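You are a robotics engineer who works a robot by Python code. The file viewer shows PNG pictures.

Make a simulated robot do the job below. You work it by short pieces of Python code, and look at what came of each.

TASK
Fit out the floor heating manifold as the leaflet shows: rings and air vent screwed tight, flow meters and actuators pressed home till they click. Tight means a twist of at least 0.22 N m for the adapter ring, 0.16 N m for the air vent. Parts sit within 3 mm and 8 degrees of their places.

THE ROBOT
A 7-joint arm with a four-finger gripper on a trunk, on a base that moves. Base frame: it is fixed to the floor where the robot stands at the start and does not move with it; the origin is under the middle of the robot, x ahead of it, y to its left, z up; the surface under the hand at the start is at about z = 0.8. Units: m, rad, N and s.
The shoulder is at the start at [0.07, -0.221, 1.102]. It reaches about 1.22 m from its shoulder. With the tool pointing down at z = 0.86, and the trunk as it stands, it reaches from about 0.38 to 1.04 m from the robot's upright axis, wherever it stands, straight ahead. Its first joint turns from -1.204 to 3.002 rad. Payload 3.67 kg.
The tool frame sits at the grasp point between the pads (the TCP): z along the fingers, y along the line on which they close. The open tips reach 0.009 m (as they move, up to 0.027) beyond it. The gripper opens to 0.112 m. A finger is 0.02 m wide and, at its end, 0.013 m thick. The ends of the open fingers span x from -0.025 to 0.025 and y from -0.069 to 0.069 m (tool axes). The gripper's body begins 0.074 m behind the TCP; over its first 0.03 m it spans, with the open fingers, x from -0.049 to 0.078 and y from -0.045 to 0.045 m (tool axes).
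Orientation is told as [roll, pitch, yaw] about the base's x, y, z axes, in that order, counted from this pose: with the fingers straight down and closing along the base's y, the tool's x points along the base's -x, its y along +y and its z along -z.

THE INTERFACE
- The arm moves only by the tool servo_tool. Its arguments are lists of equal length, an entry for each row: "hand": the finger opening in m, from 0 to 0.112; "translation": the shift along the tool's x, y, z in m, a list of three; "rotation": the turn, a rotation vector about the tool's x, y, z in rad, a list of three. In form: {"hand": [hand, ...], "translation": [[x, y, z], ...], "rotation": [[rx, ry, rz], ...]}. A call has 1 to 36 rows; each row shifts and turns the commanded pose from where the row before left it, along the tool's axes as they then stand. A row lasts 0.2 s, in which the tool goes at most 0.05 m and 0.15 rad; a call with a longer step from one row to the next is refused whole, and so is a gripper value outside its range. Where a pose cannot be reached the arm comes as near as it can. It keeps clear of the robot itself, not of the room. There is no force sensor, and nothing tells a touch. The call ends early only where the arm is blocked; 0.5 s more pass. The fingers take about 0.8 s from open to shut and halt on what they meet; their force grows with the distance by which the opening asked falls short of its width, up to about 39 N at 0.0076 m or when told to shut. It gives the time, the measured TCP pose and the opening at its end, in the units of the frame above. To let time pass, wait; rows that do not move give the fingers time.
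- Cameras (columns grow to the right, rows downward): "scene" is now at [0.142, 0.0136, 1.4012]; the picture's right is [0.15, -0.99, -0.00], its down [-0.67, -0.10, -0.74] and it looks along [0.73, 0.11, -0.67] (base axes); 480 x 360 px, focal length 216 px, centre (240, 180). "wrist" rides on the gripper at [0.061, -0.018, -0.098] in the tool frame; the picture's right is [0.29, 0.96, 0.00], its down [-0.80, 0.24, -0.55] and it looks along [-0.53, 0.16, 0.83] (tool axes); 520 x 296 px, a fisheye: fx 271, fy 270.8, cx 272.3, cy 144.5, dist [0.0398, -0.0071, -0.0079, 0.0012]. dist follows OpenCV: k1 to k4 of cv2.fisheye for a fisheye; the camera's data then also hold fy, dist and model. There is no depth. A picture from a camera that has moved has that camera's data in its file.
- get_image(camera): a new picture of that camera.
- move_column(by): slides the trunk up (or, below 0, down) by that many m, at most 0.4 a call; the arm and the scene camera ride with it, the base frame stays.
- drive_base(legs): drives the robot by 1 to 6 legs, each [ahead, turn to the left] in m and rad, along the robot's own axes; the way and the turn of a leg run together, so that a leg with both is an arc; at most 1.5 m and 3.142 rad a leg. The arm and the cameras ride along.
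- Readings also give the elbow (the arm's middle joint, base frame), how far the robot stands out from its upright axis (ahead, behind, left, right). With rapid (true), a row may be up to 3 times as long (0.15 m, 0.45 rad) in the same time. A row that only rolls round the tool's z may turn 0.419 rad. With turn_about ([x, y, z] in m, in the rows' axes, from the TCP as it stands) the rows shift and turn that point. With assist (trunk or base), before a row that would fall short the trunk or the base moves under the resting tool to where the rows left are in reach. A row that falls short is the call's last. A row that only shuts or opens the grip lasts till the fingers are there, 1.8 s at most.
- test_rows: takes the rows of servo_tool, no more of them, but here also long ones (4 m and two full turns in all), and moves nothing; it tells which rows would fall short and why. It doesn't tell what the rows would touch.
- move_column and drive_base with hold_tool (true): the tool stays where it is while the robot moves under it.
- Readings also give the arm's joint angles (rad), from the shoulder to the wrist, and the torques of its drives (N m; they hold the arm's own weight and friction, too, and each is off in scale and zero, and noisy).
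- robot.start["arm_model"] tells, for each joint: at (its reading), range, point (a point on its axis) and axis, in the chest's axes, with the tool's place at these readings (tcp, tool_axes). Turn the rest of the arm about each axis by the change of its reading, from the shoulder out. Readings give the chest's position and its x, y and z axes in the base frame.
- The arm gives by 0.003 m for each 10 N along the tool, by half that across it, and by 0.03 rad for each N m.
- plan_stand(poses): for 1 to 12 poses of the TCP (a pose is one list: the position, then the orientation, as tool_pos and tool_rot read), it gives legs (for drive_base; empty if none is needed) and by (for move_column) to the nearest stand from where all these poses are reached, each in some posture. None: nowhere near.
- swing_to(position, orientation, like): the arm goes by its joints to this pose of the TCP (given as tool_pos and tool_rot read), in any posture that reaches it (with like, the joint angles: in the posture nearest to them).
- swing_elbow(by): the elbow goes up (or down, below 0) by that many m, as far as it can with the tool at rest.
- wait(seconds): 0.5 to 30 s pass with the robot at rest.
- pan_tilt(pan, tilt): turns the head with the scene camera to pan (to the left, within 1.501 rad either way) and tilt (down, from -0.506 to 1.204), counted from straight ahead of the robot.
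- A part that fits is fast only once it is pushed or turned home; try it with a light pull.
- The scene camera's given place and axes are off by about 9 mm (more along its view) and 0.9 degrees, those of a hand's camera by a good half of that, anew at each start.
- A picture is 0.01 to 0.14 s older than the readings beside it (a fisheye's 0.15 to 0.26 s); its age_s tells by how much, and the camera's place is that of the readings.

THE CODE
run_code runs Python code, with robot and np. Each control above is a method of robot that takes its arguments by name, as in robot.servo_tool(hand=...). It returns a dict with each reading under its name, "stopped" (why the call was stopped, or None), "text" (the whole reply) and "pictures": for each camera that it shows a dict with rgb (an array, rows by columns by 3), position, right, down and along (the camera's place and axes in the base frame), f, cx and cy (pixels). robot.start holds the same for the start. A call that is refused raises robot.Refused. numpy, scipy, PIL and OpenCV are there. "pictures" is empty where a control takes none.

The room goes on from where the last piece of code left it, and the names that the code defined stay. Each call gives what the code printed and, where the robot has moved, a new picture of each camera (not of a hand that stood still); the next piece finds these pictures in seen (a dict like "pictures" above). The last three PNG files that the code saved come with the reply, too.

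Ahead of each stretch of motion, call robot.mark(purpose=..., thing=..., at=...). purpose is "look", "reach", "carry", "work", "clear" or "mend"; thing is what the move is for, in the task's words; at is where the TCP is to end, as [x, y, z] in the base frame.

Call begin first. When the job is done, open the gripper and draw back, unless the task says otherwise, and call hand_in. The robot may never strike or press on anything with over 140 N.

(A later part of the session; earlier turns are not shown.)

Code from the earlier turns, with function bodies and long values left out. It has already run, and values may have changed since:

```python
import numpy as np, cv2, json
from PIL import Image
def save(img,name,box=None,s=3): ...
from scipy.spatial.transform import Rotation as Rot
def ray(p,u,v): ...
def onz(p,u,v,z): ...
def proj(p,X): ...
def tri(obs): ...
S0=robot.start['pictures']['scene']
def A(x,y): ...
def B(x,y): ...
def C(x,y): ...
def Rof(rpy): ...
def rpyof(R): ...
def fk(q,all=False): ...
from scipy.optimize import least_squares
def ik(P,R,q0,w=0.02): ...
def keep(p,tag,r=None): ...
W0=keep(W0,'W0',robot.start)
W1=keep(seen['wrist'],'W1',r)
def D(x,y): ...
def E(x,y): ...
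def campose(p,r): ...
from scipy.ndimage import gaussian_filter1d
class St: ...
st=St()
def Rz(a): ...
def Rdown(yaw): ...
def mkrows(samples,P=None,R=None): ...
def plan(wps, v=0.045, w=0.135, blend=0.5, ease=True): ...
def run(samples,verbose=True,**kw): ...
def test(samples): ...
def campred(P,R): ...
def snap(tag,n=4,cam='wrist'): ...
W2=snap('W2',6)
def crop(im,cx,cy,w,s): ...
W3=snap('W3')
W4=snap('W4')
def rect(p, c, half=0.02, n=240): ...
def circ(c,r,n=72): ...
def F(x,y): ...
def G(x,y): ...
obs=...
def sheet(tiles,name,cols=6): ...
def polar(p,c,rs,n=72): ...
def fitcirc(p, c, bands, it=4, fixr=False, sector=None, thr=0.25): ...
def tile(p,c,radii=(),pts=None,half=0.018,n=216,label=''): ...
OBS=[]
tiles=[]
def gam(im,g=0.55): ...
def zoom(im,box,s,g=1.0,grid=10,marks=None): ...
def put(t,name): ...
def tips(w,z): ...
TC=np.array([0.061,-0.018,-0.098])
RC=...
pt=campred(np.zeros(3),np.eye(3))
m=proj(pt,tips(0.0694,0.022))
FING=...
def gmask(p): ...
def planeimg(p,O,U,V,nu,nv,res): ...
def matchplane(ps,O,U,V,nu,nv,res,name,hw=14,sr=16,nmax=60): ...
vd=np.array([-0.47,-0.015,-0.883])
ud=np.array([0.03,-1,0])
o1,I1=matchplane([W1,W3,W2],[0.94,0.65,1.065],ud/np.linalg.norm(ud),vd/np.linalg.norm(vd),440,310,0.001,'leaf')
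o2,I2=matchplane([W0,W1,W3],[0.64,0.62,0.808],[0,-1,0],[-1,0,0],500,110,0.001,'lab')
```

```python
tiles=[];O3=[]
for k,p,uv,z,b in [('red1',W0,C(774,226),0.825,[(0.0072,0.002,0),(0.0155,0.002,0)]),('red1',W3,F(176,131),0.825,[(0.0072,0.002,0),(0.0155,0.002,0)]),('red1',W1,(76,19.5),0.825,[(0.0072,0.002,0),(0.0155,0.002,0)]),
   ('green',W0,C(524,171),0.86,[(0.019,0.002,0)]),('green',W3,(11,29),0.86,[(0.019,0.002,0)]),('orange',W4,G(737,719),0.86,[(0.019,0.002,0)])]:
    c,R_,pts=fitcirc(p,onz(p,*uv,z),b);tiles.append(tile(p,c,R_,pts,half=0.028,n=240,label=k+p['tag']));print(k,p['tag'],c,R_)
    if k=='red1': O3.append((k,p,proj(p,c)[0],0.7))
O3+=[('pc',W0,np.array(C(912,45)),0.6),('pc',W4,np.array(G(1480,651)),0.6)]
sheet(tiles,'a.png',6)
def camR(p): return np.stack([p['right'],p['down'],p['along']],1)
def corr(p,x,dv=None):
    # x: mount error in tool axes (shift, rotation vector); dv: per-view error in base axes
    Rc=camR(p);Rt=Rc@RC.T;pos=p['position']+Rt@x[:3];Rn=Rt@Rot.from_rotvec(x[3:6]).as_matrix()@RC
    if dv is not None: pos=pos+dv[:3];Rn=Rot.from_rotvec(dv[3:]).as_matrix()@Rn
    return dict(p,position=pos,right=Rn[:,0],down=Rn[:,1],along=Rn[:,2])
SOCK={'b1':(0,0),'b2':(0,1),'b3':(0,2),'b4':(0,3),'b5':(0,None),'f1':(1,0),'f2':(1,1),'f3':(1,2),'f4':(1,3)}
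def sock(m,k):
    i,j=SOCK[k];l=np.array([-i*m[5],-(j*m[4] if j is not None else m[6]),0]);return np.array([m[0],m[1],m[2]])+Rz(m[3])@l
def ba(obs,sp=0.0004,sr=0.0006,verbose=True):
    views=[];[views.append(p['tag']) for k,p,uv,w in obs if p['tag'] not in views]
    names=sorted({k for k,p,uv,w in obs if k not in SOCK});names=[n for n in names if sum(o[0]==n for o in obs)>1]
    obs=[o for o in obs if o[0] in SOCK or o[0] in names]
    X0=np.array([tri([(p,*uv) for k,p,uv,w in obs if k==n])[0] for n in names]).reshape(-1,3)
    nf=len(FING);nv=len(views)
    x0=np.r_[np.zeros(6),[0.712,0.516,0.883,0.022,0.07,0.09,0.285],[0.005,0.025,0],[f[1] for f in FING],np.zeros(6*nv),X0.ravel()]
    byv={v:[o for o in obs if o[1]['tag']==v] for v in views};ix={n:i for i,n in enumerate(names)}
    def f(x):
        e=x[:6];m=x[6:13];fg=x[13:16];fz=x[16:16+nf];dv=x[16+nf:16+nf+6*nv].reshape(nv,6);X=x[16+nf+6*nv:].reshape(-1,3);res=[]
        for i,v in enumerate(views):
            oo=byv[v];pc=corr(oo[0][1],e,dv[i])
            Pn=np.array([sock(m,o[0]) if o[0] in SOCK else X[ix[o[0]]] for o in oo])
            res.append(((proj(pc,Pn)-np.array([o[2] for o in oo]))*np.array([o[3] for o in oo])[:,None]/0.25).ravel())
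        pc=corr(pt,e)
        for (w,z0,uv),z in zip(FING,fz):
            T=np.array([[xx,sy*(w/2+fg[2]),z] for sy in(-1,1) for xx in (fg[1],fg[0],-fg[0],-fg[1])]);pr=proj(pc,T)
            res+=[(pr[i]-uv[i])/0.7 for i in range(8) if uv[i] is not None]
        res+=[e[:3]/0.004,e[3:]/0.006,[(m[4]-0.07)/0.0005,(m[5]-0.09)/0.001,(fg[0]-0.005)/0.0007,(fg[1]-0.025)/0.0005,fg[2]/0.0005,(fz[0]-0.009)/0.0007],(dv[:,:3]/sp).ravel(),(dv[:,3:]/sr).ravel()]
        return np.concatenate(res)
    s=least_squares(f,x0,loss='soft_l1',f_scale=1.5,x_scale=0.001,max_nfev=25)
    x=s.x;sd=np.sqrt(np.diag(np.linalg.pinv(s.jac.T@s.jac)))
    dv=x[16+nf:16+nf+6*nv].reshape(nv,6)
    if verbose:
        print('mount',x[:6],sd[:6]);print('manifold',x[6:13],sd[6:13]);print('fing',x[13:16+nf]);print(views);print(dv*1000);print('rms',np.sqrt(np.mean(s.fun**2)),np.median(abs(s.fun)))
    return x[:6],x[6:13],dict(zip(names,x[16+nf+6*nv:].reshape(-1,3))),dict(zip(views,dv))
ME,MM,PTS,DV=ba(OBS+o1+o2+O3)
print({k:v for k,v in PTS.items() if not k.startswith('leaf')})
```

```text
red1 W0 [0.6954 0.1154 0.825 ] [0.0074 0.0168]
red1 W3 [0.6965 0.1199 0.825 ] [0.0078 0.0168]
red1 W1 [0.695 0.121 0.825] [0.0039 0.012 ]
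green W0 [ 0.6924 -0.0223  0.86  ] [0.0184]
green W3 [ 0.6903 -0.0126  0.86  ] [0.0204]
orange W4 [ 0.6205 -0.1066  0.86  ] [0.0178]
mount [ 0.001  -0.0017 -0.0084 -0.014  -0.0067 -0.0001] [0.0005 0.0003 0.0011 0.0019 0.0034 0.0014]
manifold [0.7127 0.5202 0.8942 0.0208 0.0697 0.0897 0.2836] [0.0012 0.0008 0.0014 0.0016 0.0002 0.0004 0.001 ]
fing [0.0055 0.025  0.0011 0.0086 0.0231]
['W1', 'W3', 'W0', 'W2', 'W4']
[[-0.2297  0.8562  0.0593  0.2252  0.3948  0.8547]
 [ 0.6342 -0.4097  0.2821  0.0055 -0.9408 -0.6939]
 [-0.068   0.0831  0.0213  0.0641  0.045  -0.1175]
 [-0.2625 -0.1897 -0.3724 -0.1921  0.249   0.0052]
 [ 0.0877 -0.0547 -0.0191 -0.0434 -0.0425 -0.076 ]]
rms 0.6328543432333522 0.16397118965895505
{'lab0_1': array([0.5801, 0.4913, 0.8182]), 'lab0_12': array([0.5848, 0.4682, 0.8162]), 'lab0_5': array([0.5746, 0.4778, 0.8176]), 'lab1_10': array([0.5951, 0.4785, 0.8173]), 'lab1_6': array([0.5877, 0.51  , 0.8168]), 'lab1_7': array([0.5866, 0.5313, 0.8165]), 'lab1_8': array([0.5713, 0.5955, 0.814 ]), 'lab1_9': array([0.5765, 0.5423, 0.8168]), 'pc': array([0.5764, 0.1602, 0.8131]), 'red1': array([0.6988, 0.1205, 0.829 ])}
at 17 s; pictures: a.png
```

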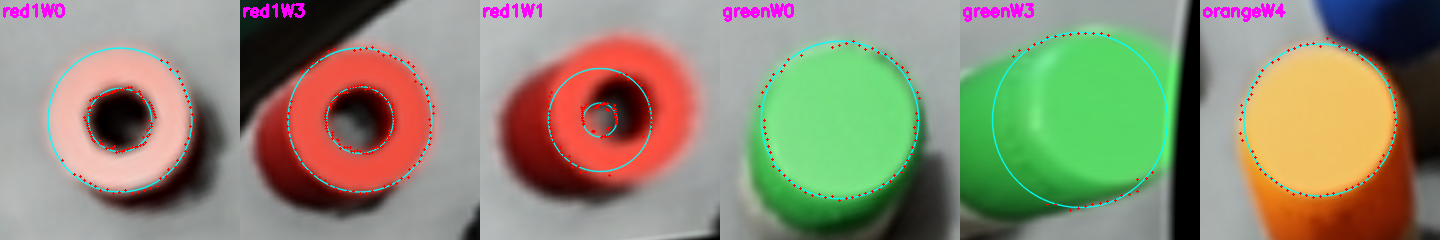

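```python
O3=[o for o in O3 if not(o[0]=='red1' and o[1]['tag']=='W1')]
ALL=OBS+o1+o2+O3
ME,MM,PTS,DV=ba(ALL)
def cw(p): return corr(p,ME)
def tcp(p):
    Rt=camR(p)@RC.T;return p['position']-Rt@TC,Rt
p=cw(W4);tiles=[]
for k,uv in [('i1',G(855,176)),('i2',G(545,93)),('i3',G(247,33)),('m1',G(756,484)),('m2',G(222,350))]:
    c,R_,pts=fitcirc(p,onz(p,*uv,0.84),[(0.012,0.002,0)]);print(k,c,R_);tiles.append(tile(p,c,R_,pts,n=300,label=k))
sheet(tiles,'a.png',5)
put(zoom(W4['rgb'],(100,0,330,80),6.5,0.8),'b.png')
print(tcp(W4),st.P)
for n,a,b in [('boardFL',B(402,476),G(1021,115)),('boardBL',B(397,291),G(836,577)),('i1pin',B(459,424),G(857,190))]:
    print(n,tri([(S0,*a),(p,*b)]))
```

```text
mount [ 0.001  -0.0017 -0.0082 -0.0143 -0.0073  0.0001] [0.0005 0.0003 0.0011 0.0019 0.0034 0.0014]
manifold [0.7129 0.5204 0.894  0.0207 0.0698 0.0898 0.2839] [0.0012 0.0009 0.0014 0.0016 0.0002 0.0004 0.001 ]
fing [0.0055 0.025  0.001  0.0086 0.023 ]
['W1', 'W3', 'W0', 'W2', 'W4']
[[-0.2649  0.9112  0.0027  0.4741  0.4554  0.5412]
 [ 0.6408 -0.4081  0.3667 -0.1525 -0.9266 -0.5858]
 [-0.0555  0.0824  0.0138  0.0266  0.0107 -0.0182]
 [-0.2541 -0.1962 -0.3602 -0.1793  0.2421 -0.0083]
 [ 0.0947 -0.0591 -0.0206 -0.0468 -0.0459 -0.0821]]
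rms 0.46427380071330443 0.16003209794887424
i1 [ 0.4889 -0.1143  0.84  ] [0.0122]
i2 [ 0.4883 -0.1843  0.84  ] [0.0121]
i3 [ 0.488  -0.2546  0.84  ] [0.0122]
m1 [ 0.5691 -0.1148  0.84  ] [0.0129]
m2 [ 0.567  -0.2569  0.84  ] [0.013]
(array([ 0.5027, -0.1227,  0.9546]), array([[-1.    , -0.0001,  0.0014],
       [-0.0001,  1.    ,  0.0037],
       [-0.0014,  0.0037, -1.    ]])) [ 0.505 -0.125  0.955]
boardFL (array([ 0.4665, -0.0817,  0.8341]), [[0.6, 0.7], [1.4, 2.5]])
boardBL (array([ 0.605 , -0.0815,  0.8239]), [[0.1, 0.8], [0.0, 2.6]])
i1pin (array([ 0.4907, -0.1121,  0.8543]), [[1.1, 1.1], [2.7, 4.4]])
at 17 s; pictures: a.png, b.png
```

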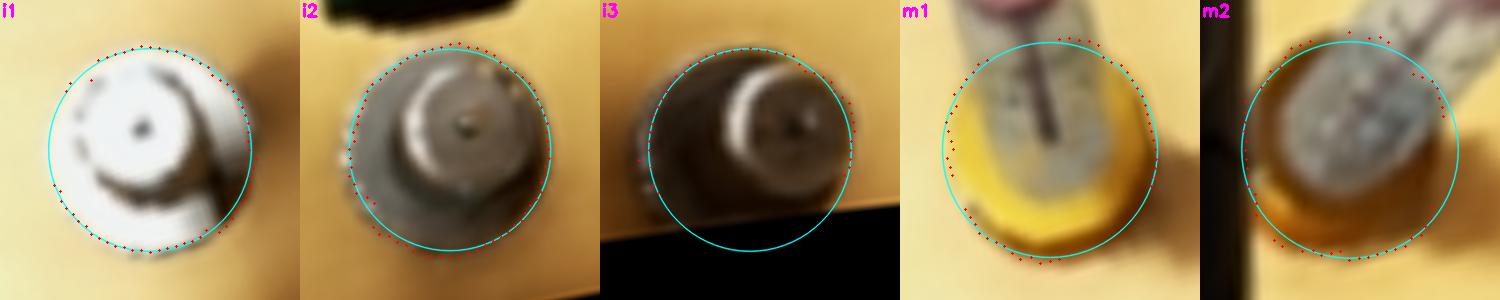

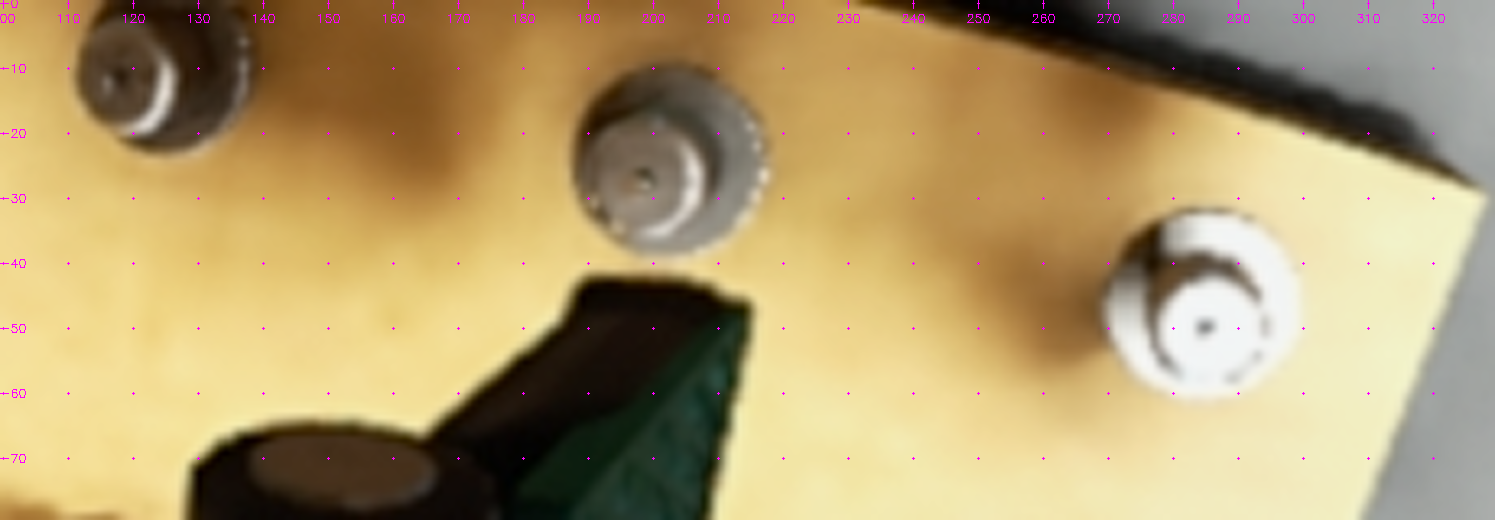

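```python
for p in (W2,W3,W4):
    P,R=tcp(p);print(p['tag'],(P-p['cP'])*1000,Rot.from_matrix(R@p['cR'].T).as_rotvec())
def sync(p):
    st.P,st.R=tcp(p)
def show(p):
    P,R=tcp(p);print(p['tag'],'tcp',P,'err mm',np.round((P-p['cP'])*1000,1),'rot err',Rot.from_matrix(R@p['cR'].T).as_rotvec(),'rpy',rpyof(R))
st.P=st.P+np.array([-0.0023,0.002,-0.0004])
robot.mark(purpose="reach",thing="valve insert",at=[0.489,-0.1143,0.869])
sm=plan([([0.489,-0.1143,0.897],Rdown(0),0.04)],v=0.03);test(sm)
r=run(sm);W5=snap('W5');show(W5);print(r['elbow'])
p=cw(W5);P,R=tcp(W5)
put(zoom(W5['rgb'],(130,0,400,200),5,0.7,marks=proj(p,np.vstack([circ([0.4889,-0.1143,0.84],0.012,24),circ([0.4883,-0.1843,0.84],0.012,24),P+tips(0.04,0.0265)@R.T]))),'a.png')
```

```text
W2 [ 1.07    0.6352 -2.3128] [0.0032 0.004  0.0026]
W3 [-2.0372  2.3012 -0.9907] [ 0.0029 -0.0075  0.0037]
W4 [-2.2582  2.2654 -0.4469] [ 0.0037 -0.0014  0.0001]
3 every row is in reach
t 18.5 stop None cmd [ 0.489  -0.1143  0.897 ] meas-cmd mm [ 2.  -0.9  0.5] rot [ 0.003  0.004 -0.001] grip 0.0401 q [2.543, 1.707, 0.707, 2.342, -1.576, -1.724, 0.738]
W5 tcp [ 0.491  -0.1137  0.8967] err mm [ 2.   0.6 -0.3] rot err [0.0032 0.0038 0.0019] rpy [0.0032 0.0038 0.0019]
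[0.1175, -0.4104, 1.0459]
at 18 s; pictures: scene, wrist, a.png
```

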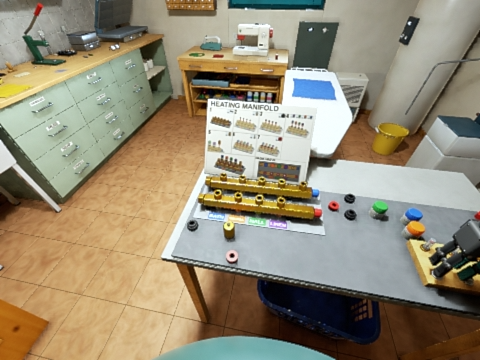

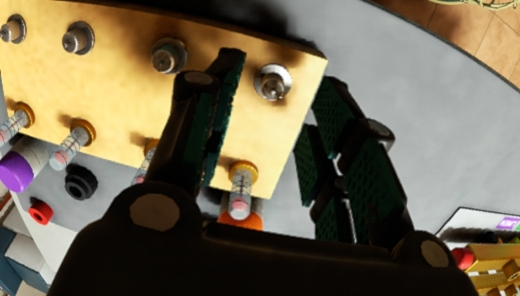

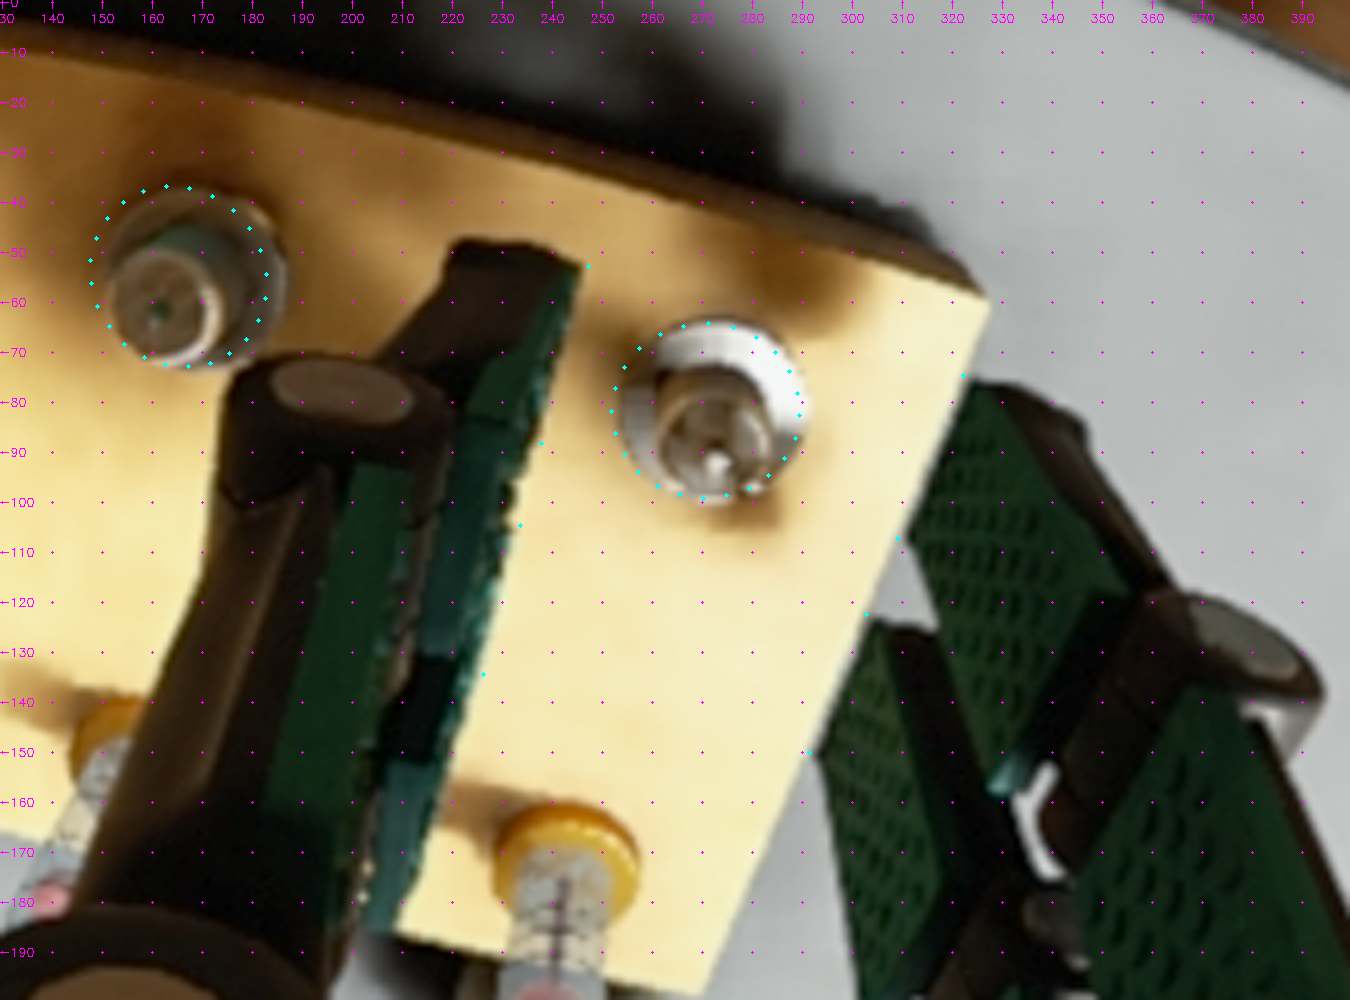

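```python
FING.append((0.0401,0.0265,[(246.2,52.8),None,None,None,(323.7,75.8),(311,107),(304,123.8),(293,151)]))
tiles=[];O4=[]
for W in (W4,W5):
    p=cw(W)
    for k,c0 in [('i1',[0.4889,-0.1143]),('i2',[0.4883,-0.1843]),('i3',[0.488,-0.2546]),('i4',[0.4877,-0.3246])]:
        if W is W4 and k=='i4': continue
        c,R_,pts=fitcirc(p,c0+[0.838],[(0.012,0.002,0)]);tiles.append(tile(p,c,R_,pts,n=220,label=k+W['tag']))
        c2,R2,pts=fitcirc(p,c0+[0.851],[(0.0068,0.0013,0)]);tiles.append(tile(p,c2,R2,pts,n=220,label=k+'top'))
        print(k,W['tag'],c,R_,c2,R2)
        if k in('i1','i2'): O4+=[(k+'fl',W,proj(p,c)[0],0.7),(k+'top',W,proj(p,c2)[0],0.7)]
sheet(tiles,'a.png',6)
put(np.hstack([zoom(W4['rgb'],(300,10,345,50),10),zoom(W5['rgb'],(300,40,345,80),10),zoom(W4['rgb'],(255,130,300,170),10)]),'b.png')
put(np.hstack([zoom(W5['rgb'],(250,180,295,220),10),zoom(W4['rgb'],(430,160,475,200),10),zoom(W5['rgb'],(440,195,485,235),10)]),'c.png')
```

```text
i1 W4 [ 0.4894 -0.1141  0.838 ] [0.0123] [ 0.4887 -0.1143  0.851 ] [0.0061]
i2 W4 [ 0.4888 -0.1847  0.838 ] [0.0122] [ 0.4876 -0.1845  0.851 ] [0.0067]
i3 W4 [ 0.4884 -0.2557  0.838 ] [0.0123] [ 0.4879 -0.2537  0.851 ] [0.0072]
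i1 W5 [ 0.4896 -0.1132  0.838 ] [0.0124] [ 0.4895 -0.1138  0.851 ] [0.006]
i2 W5 [ 0.4893 -0.1827  0.838 ] [0.0127] [ 0.4883 -0.1832  0.851 ] [0.0067]
i3 W5 [ 0.4888 -0.2527  0.838 ] [0.012] [ 0.4876 -0.2508  0.851 ] [0.0069]
i4 W5 [ 0.4883 -0.322   0.838 ] [0.012] [ 0.4882 -0.3257  0.851 ] [0.0073]
at 18 s; pictures: a.png, b.png, c.png
```

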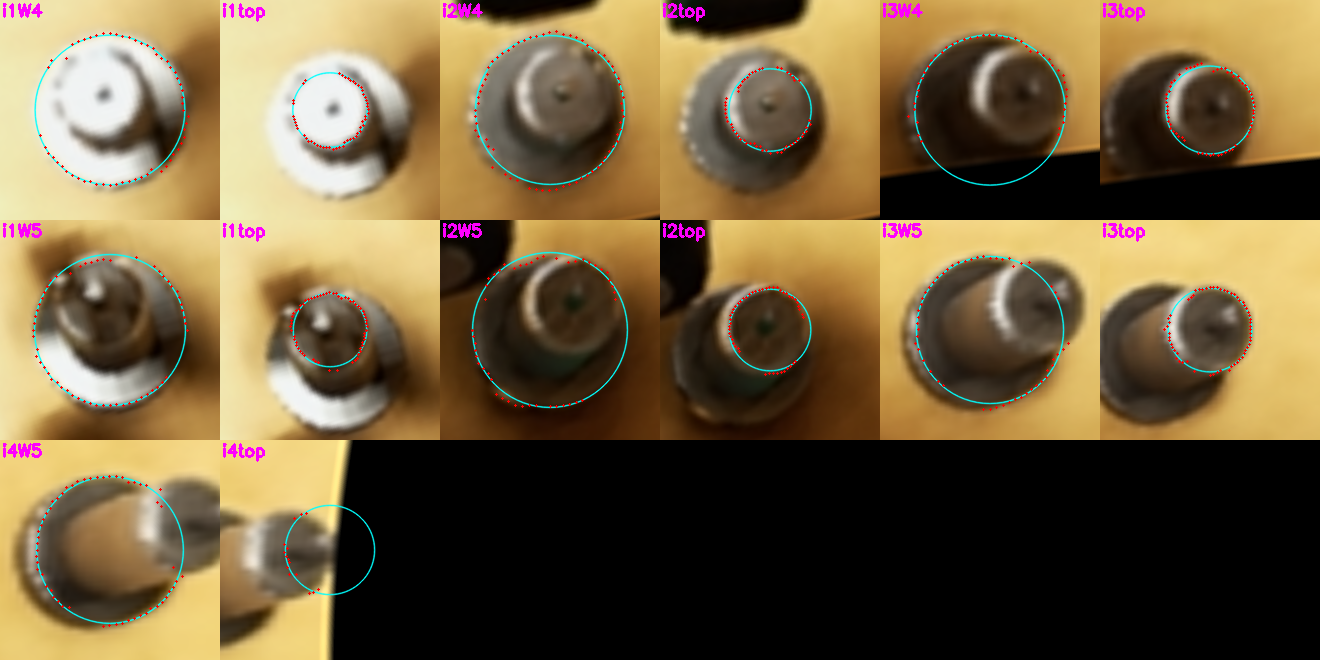

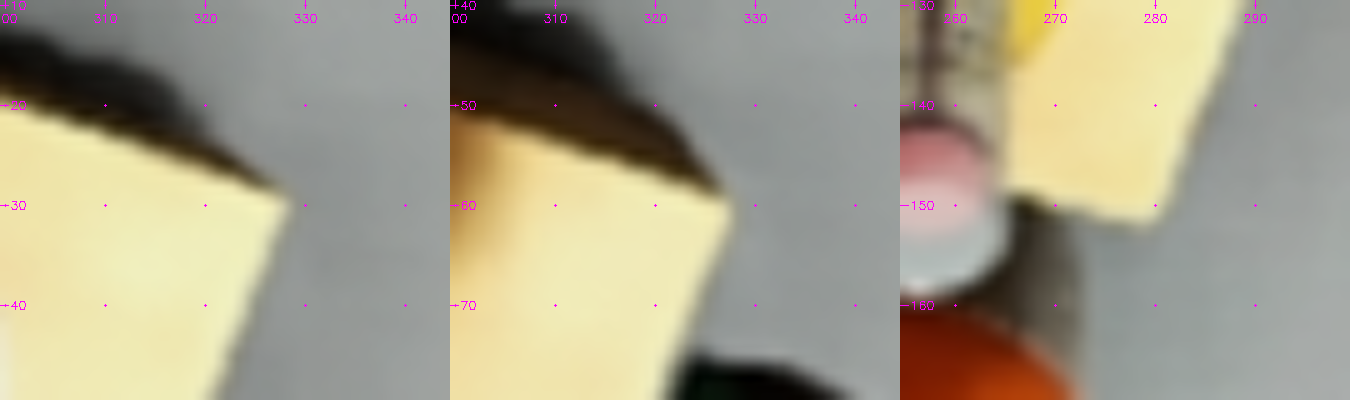

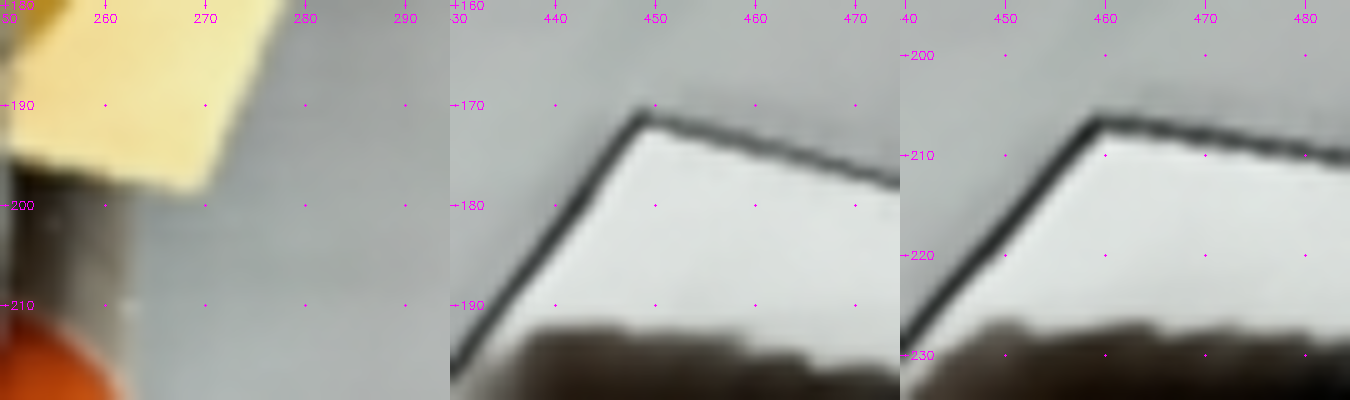

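```python
O3=[o for o in O3 if not(o[0]=='pc' and o[1]['tag']=='W4')]
O4+=[('bFL',W4,np.array([328.7,29.8]),0.8),('bFL',W5,np.array([328.2,59.8]),0.8),('bBL',W4,np.array([280.3,152.3]),0.8),('bBL',W5,np.array([269.9,198.9]),0.8),('pc',W4,np.array([448.7,172.2]),0.7),('pc',W5,np.array([459.4,207.7]),0.7),
 ('i3pin',W4,np.array([118,11.5]),0.5),('i2pin',W4,np.array([198.7,27]),0.5),('i2pin',W5,np.array([161.5,61.3]),0.5)]
ALL=OBS+o1+o2+O3+O4
ME,MM,PTS,DV=ba(ALL,sp=0.0006,sr=0.001)
print({k:v for k,v in PTS.items() if not k.startswith('l')})
put(zoom(W5['rgb'],(0,0,130,80),10,0.8),'a.png')
```

```text
mount [ 0.0007 -0.0014 -0.007  -0.0136 -0.0095 -0.    ] [0.0005 0.0003 0.001  0.002  0.0035 0.0015]
manifold [0.714  0.5206 0.8926 0.021  0.0699 0.09   0.2843] [0.0012 0.0009 0.0014 0.0018 0.0003 0.0004 0.0011]
fing [0.0055 0.0247 0.0006 0.0088 0.0229 0.0259]
['W1', 'W3', 'W0', 'W2', 'W4', 'W5']
[[-0.168   0.7878  0.0752  0.731   0.7227  0.8841]
 [ 0.596  -0.5495  0.4992 -0.2353 -1.619  -1.0302]
 [-0.0124  0.1201  0.004   0.0162 -0.0902 -0.0725]
 [-0.4061 -0.1594 -0.5748 -0.272   0.4779  0.0573]
 [ 0.4138  0.3784 -0.2446  0.1725 -0.1613  0.5818]
 [-0.3487 -0.4964  0.2106 -0.1931  0.0793 -0.7068]]
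rms 0.41338269505733904 0.12975346932395268
{'bBL': array([ 0.5997, -0.0825,  0.8287]), 'bFL': array([ 0.4664, -0.0816,  0.8282]), 'i1fl': array([ 0.4913, -0.1131,  0.8332]), 'i1top': array([ 0.49  , -0.114 ,  0.8495]), 'i2fl': array([ 0.4912, -0.1847,  0.8322]), 'i2pin': array([ 0.4907, -0.1845,  0.8453]), 'i2top': array([ 0.4891, -0.1841,  0.8486]), 'pc': array([0.5779, 0.1594, 0.814 ]), 'red1': array([0.6999, 0.1203, 0.8294])}
at 18 s; pictures: a.png
```

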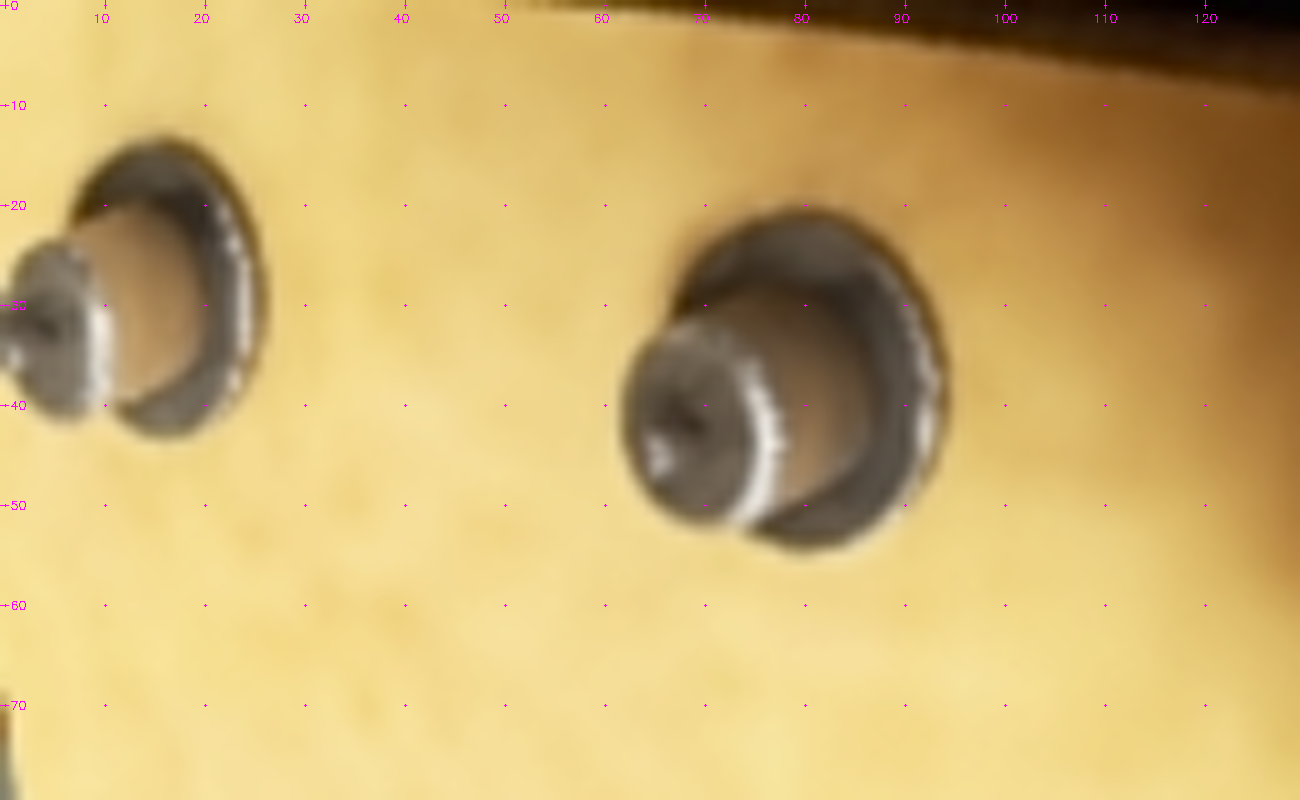

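```python
Pg=st.P+np.array([0,0.0003,-0.0335])
sm=plan([(Pg,st.R,0.028)],v=0.018,ease=False)+[(Pg,st.R,0.028),(Pg,st.R,0.0)]
r=run(sm);W6=snap('W6');show(W6);print(r['joint torques'])
put(zoom(W6['rgb'],(130,0,400,200),5,0.6),'a.png')
```

```text
t 19.7 stop None cmd [ 0.489  -0.114   0.8635] meas-cmd mm [1.3 0.4 0.3] rot [-0.007  0.002  0.001] grip 0.0101 q [2.506, 1.712, 0.665, 2.347, -1.639, -1.672, 0.737]
W6 tcp [ 0.4903 -0.1125  0.8632] err mm [ 1.3  1.5 -0.3] rot err [-0.0046  0.0015  0.002 ] rpy [-0.0046  0.0015  0.002 ]
[8.6, -40.85, 20.33, 0.87, 0.21, 0.26, -0.18]
at 20 s; pictures: scene, wrist, a.png
```

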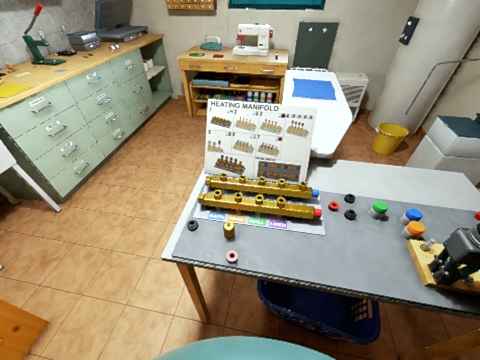

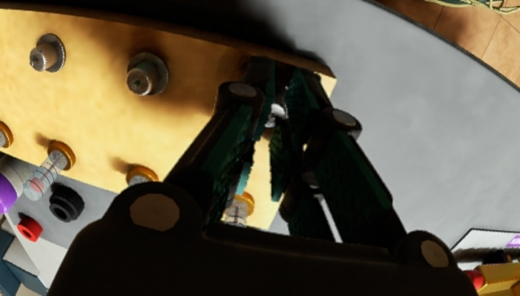

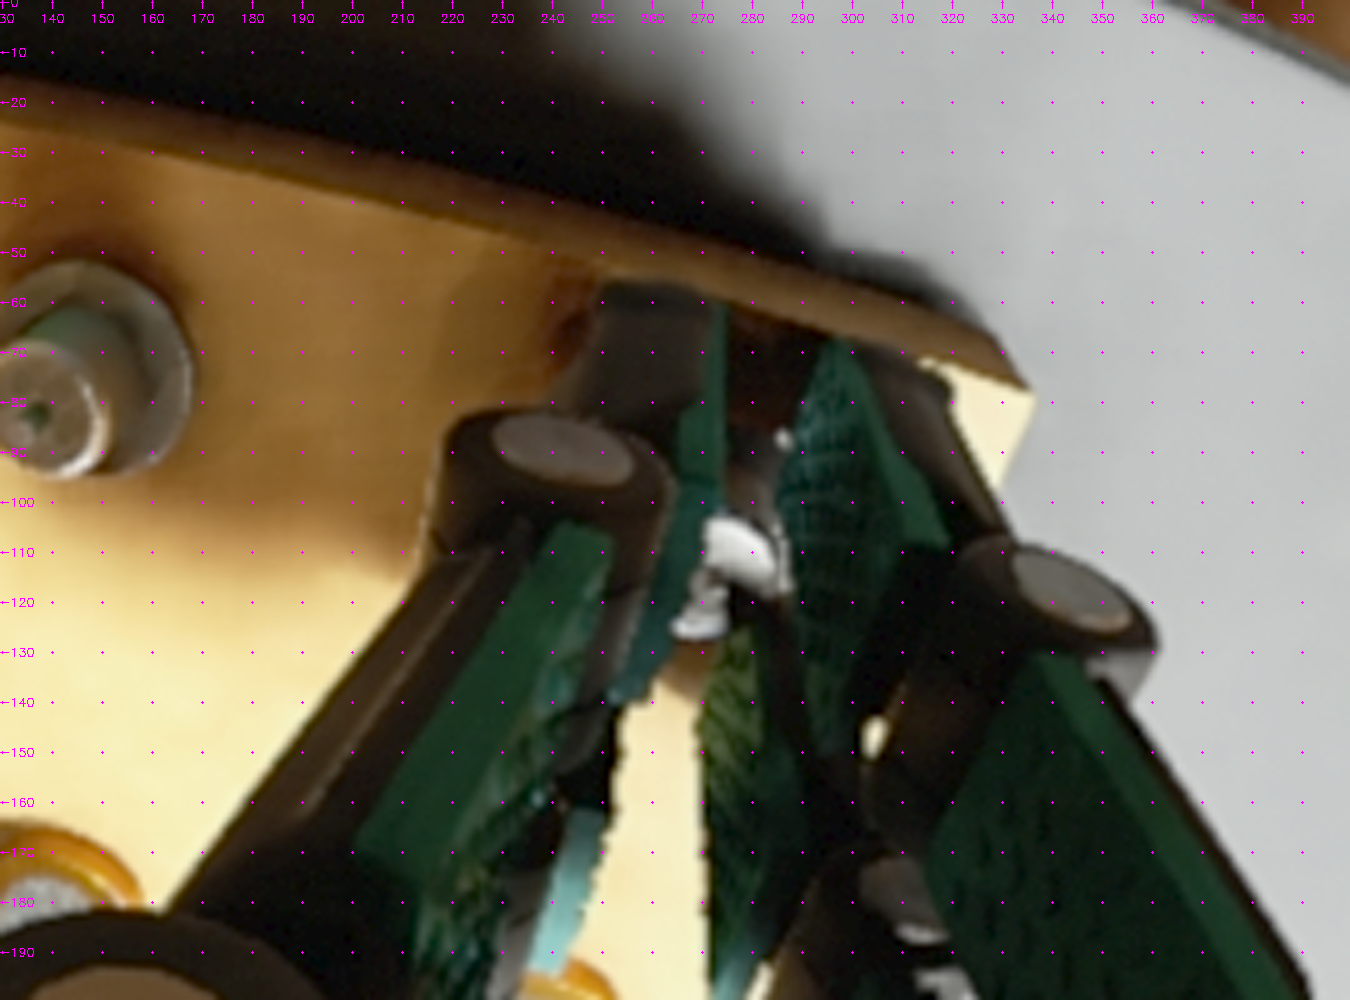

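```python
b=sock(MM,'b1');print(b)
robot.mark(purpose="carry",thing="valve insert",at=[b[0],b[1],0.927])
P0=st.P.copy()
sm=plan([(P0+[0,0,0.025],st.R,0)],v=0.013,ease=False)
sv=(st.P,st.R,st.h);st.P,st.R,st.h=sm[-1]
sm+=plan([(P0+[0,0,0.06],st.R,0),(P0+[0.03,0.08,0.115],st.R,0),([b[0]-0.02,b[1]-0.06,0.985],Rdown(0),0),([b[0],b[1],0.958],Rdown(0),0)])
st.P,st.R,st.h=sv
test(sm)
r=run(sm);W7=snap('W7');show(W7);print(r['elbow'],r['joint torques'])
p=cw(W7)
put(zoom(W7['rgb'],(60,0,400,200),4.2,0.7,marks=proj(p,np.vstack([circ(sock(MM,k),0.0125,24) for k in SOCK]))),'a.png')
S4=snap('S4',4,'scene');put(zoom(S4['rgb'],(180,130,260,210),12),'b.png')
```

```text
[0.714  0.5206 0.8926]
20 every row is in reach
t 24.3 stop None cmd [0.714  0.5206 0.958 ] meas-cmd mm [ 3.5 -1.3 -0.5] rot [0.003 0.002 0.002] grip 0.0099 q [2.084, 0.136, 1.065, 1.599, -1.028, -1.183, 1.272]
W7 tcp [0.7167 0.5205 0.9569] err mm [ 2.7 -0.1 -1.1] rot err [0.0017 0.0032 0.0004] rpy [0.0017 0.0032 0.0004]
[0.5543, 0.0975, 1.3398] [38.92, 7.06, 21.74, -8.18, 0.22, 0.14, -0.23]
at 24 s; pictures: scene, wrist, a.png, b.png
```

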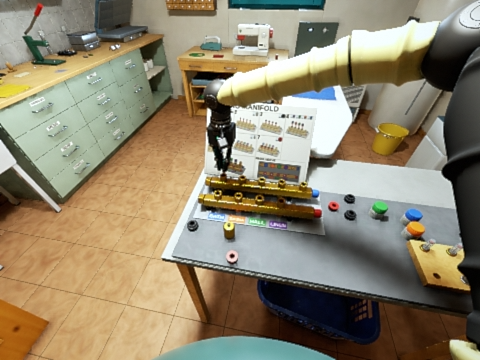

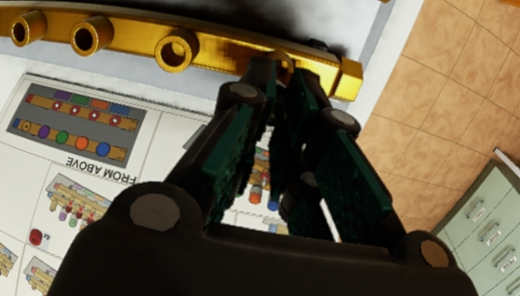

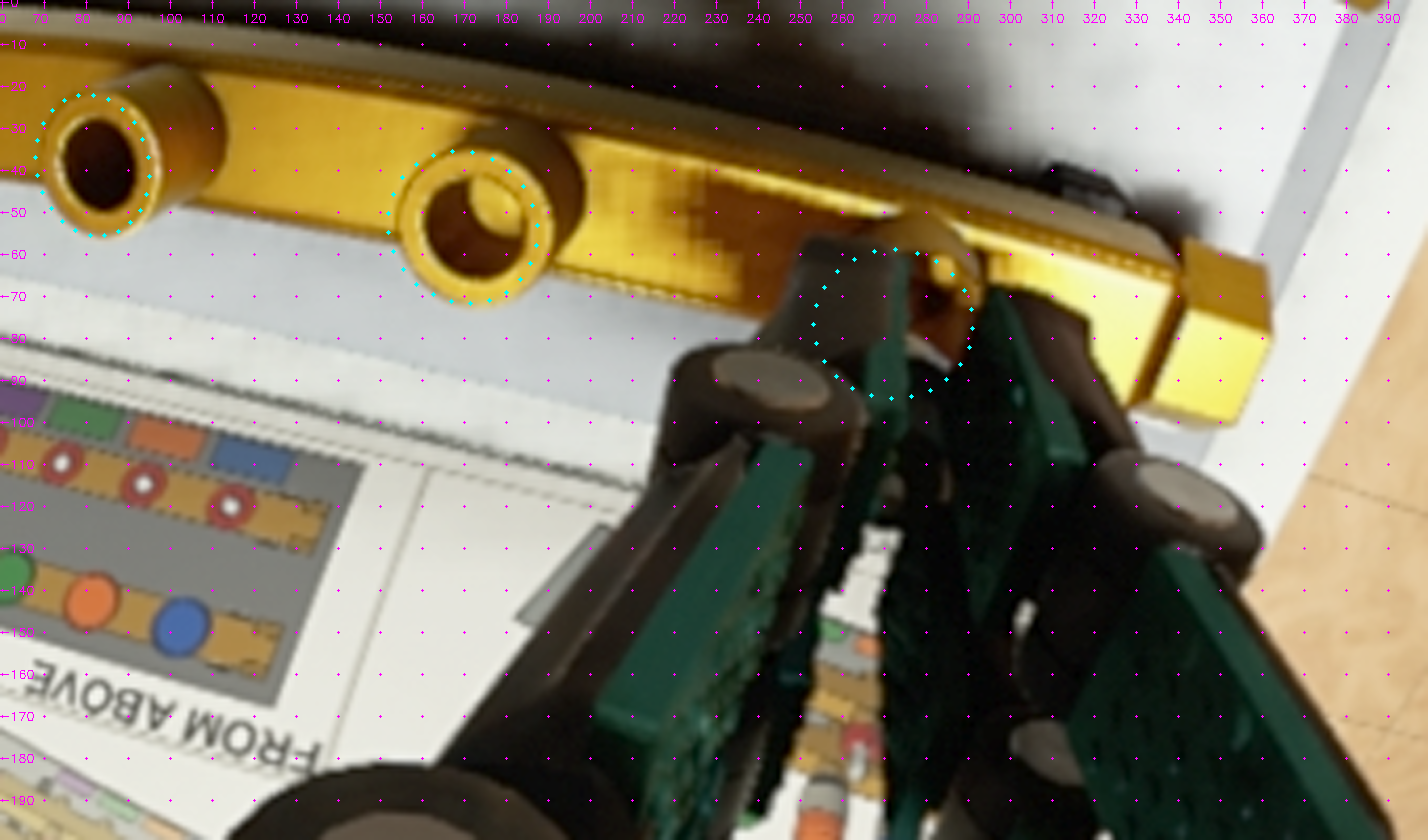

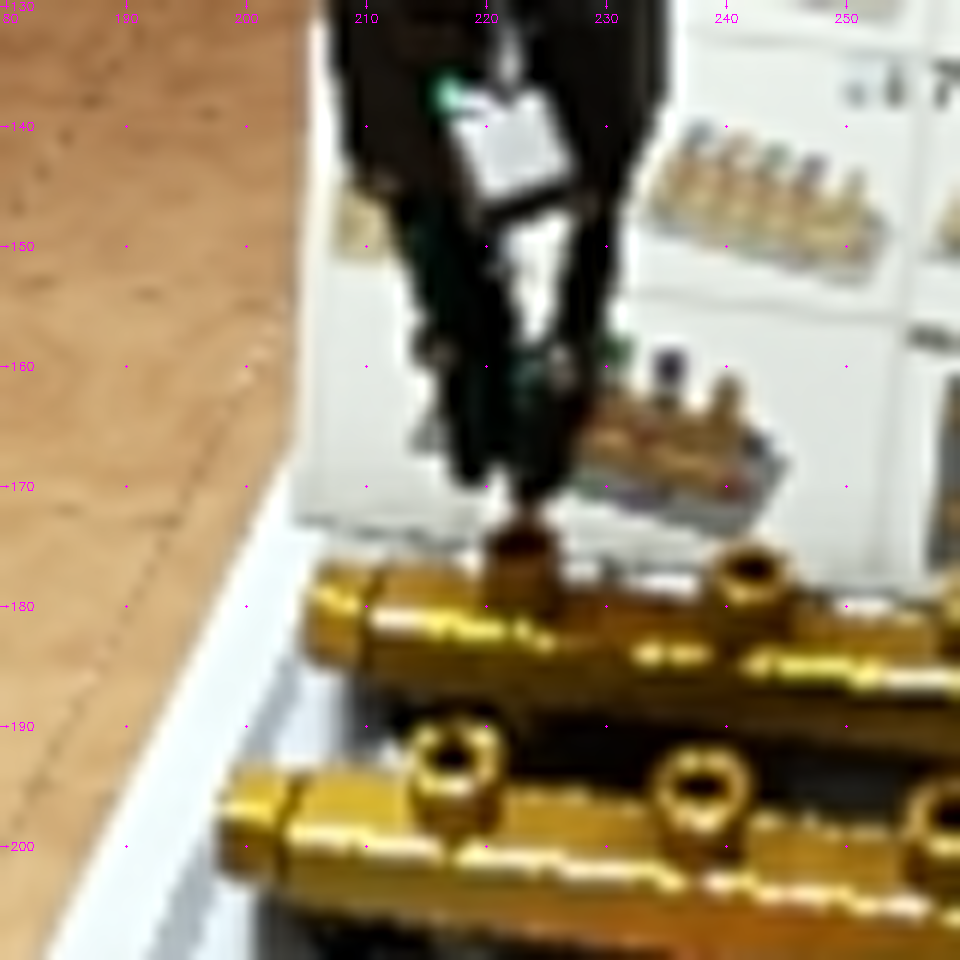

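```python
def sockobs(W,keys,name='a.png',dv=None):
    p=corr(W,ME,dv);o=[];tiles=[]
    for k in keys:
        c,R_,pts=fitcirc(p,sock(MM,k),[(0.0082,0.002,1),(0.0125,0.002,0)],it=5)
        tiles.append(tile(p,c,R_,pts,label=k));print(k,(c-sock(MM,k))*1000,R_);o.append((k,W,proj(p,c)[0],1.0))
    if name: sheet(tiles,name,len(tiles))
    return o
O7=sockobs(W7,['b2','b3','b4'])
o3,I3=matchplane([W7,W3,W2,W1],[0.94,0.65,1.065],ud/np.linalg.norm(ud),vd/np.linalg.norm(vd),440,310,0.001,'leafb',nmax=25)
o3=[o for o in o3 if o[0].startswith('leafb0')];print(len(o3))
ALL+=O7+o3
ME,MM,PTS,DV=ba(ALL,sp=0.0006,sr=0.001)
def tcpv(W,dv):
    p=corr(W,ME,dv);Rn=camR(p);Rt=Rn@(Rot.from_rotvec(ME[3:]).as_matrix()@RC).T
    return p['position']-Rt@(TC+ME[:3]),Rt
P,R=tcpv(W7,DV['W7']);print(P,rpyof(R),'b1 in tool',R.T@(sock(MM,'b1')-P),'b1',sock(MM,'b1'))
```

```text
b2 [-0.393   2.2406  0.    ] [0.0087 0.0128]
b3 [-0.2964  1.8462  0.    ] [0.0083 0.0129]
b4 [-0.4443  1.5985  0.    ] [0.008 0.013]
43
mount [ 0.0005 -0.0016 -0.0071 -0.0147 -0.0081 -0.0002] [0.0005 0.0003 0.0009 0.0015 0.0032 0.0012]
manifold [0.714  0.522  0.892  0.0209 0.0701 0.0902 0.2853] [0.0008 0.0008 0.0012 0.0016 0.0002 0.0003 0.0009]
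fing [0.0055 0.0247 0.0006 0.0087 0.0228 0.0259]
['W1', 'W3', 'W0', 'W2', 'W4', 'W5', 'W7']
[[-0.2107  1.4487  0.3316  0.7205  0.8052  0.8493]
 [ 0.424  -0.2332  0.4652 -0.1963 -1.8959 -0.9802]
 [-0.0093 -0.0158 -0.1335 -0.2294 -0.0806 -0.0493]
 [-0.5533  0.1867 -0.4492  0.252   0.4736 -0.0146]
 [ 0.425   0.3686 -0.2609  0.1603 -0.1621  0.5994]
 [-0.4021 -0.4577  0.2335 -0.167   0.0933 -0.6785]
 [ 0.3006 -0.9068 -0.1688 -0.1703 -0.0086  0.2076]]
rms 0.3959250015332648 0.11734758452806773
[0.717  0.5196 0.9568] [0.0015 0.0032 0.0006] b1 in tool [0.0027 0.0023 0.0648] b1 [0.714 0.522 0.892]
at 24 s; pictures: a.png
```

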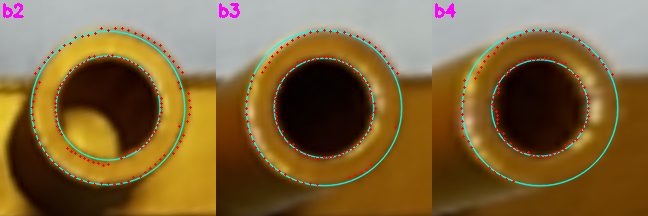

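```python
pc=corr(pt,ME)
mk=proj(pc,np.vstack([circ([0,0,0.0148],0.007,16),[[0,0,0.0148],[0,0,0.010]],circ([0,0,0.030],0.012,24)]))
put(np.hstack([zoom(W6['rgb'],(250,60,305,140),12,0.6,marks=mk),zoom(W7['rgb'],(250,60,305,140),12,0.5,marks=mk)]),'b.png')
def locate(W,keys,name='a.png'):
    o=sockobs(W,keys,name)
    def f(d):
        pr=proj(corr(W,ME,d),np.array([sock(MM,k) for k,*_ in o]))
        return np.r_[((pr-np.array([q[2] for q in o]))/0.3).ravel(),d[:3]/0.001,d[3:]/0.0012]
    s=least_squares(f,np.zeros(6),x_scale=0.001);P,R=tcpv(W,s.x)
    print('dv',s.x*1000,'res',np.round(s.fun[:-6]*0.3,2),'TCP',P,'rpy',rpyof(R))
    return P,R,o
Pn=st.P+np.array([-0.0028,0.0023,-0.009])
r=run(plan([(Pn,st.R,0)],v=0.006,ease=False));W8=snap('W8');show(W8)
P,R,O8=locate(W8,['b2','b3','b4']);print('b1 in tool',R.T@(sock(MM,'b1')-P),r['joint torques'])
```

```text
t 25.1 stop None cmd [0.7112 0.5229 0.949 ] meas-cmd mm [ 4.6  0.3 -0.7] rot [0.003 0.004 0.002] grip 0.0099 q [2.073, 0.131, 1.065, 1.604, -1.04, -1.175, 1.285]
W8 tcp [0.7136 0.5235 0.9475] err mm [ 2.4  0.6 -1.5] rot err [0.0016 0.0035 0.0032] rpy [0.0016 0.0035 0.0032]
b2 [-1.4793  2.667   0.    ] [0.0085 0.0127]
b3 [1.0558 2.6527 0.    ] [0.0104 0.0105]
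b4 [1.2337 3.7097 0.    ] [0.0101 0.0102]
dv [-0.1013 -1.9283  1.342   0.7893 -0.0703 -4.5786] res [-0.51  1.83  0.41 -1.19 -0.2  -0.95] TCP [0.7136 0.5214 0.9489] rpy [ 0.0024  0.0034 -0.0013]
b1 in tool [-0.0006  0.0004  0.0569] [38.64, 8.64, 21.9, -7.17, 0.14, 0.31, -0.28]
at 25 s; pictures: scene, wrist, b.png, a.png
```

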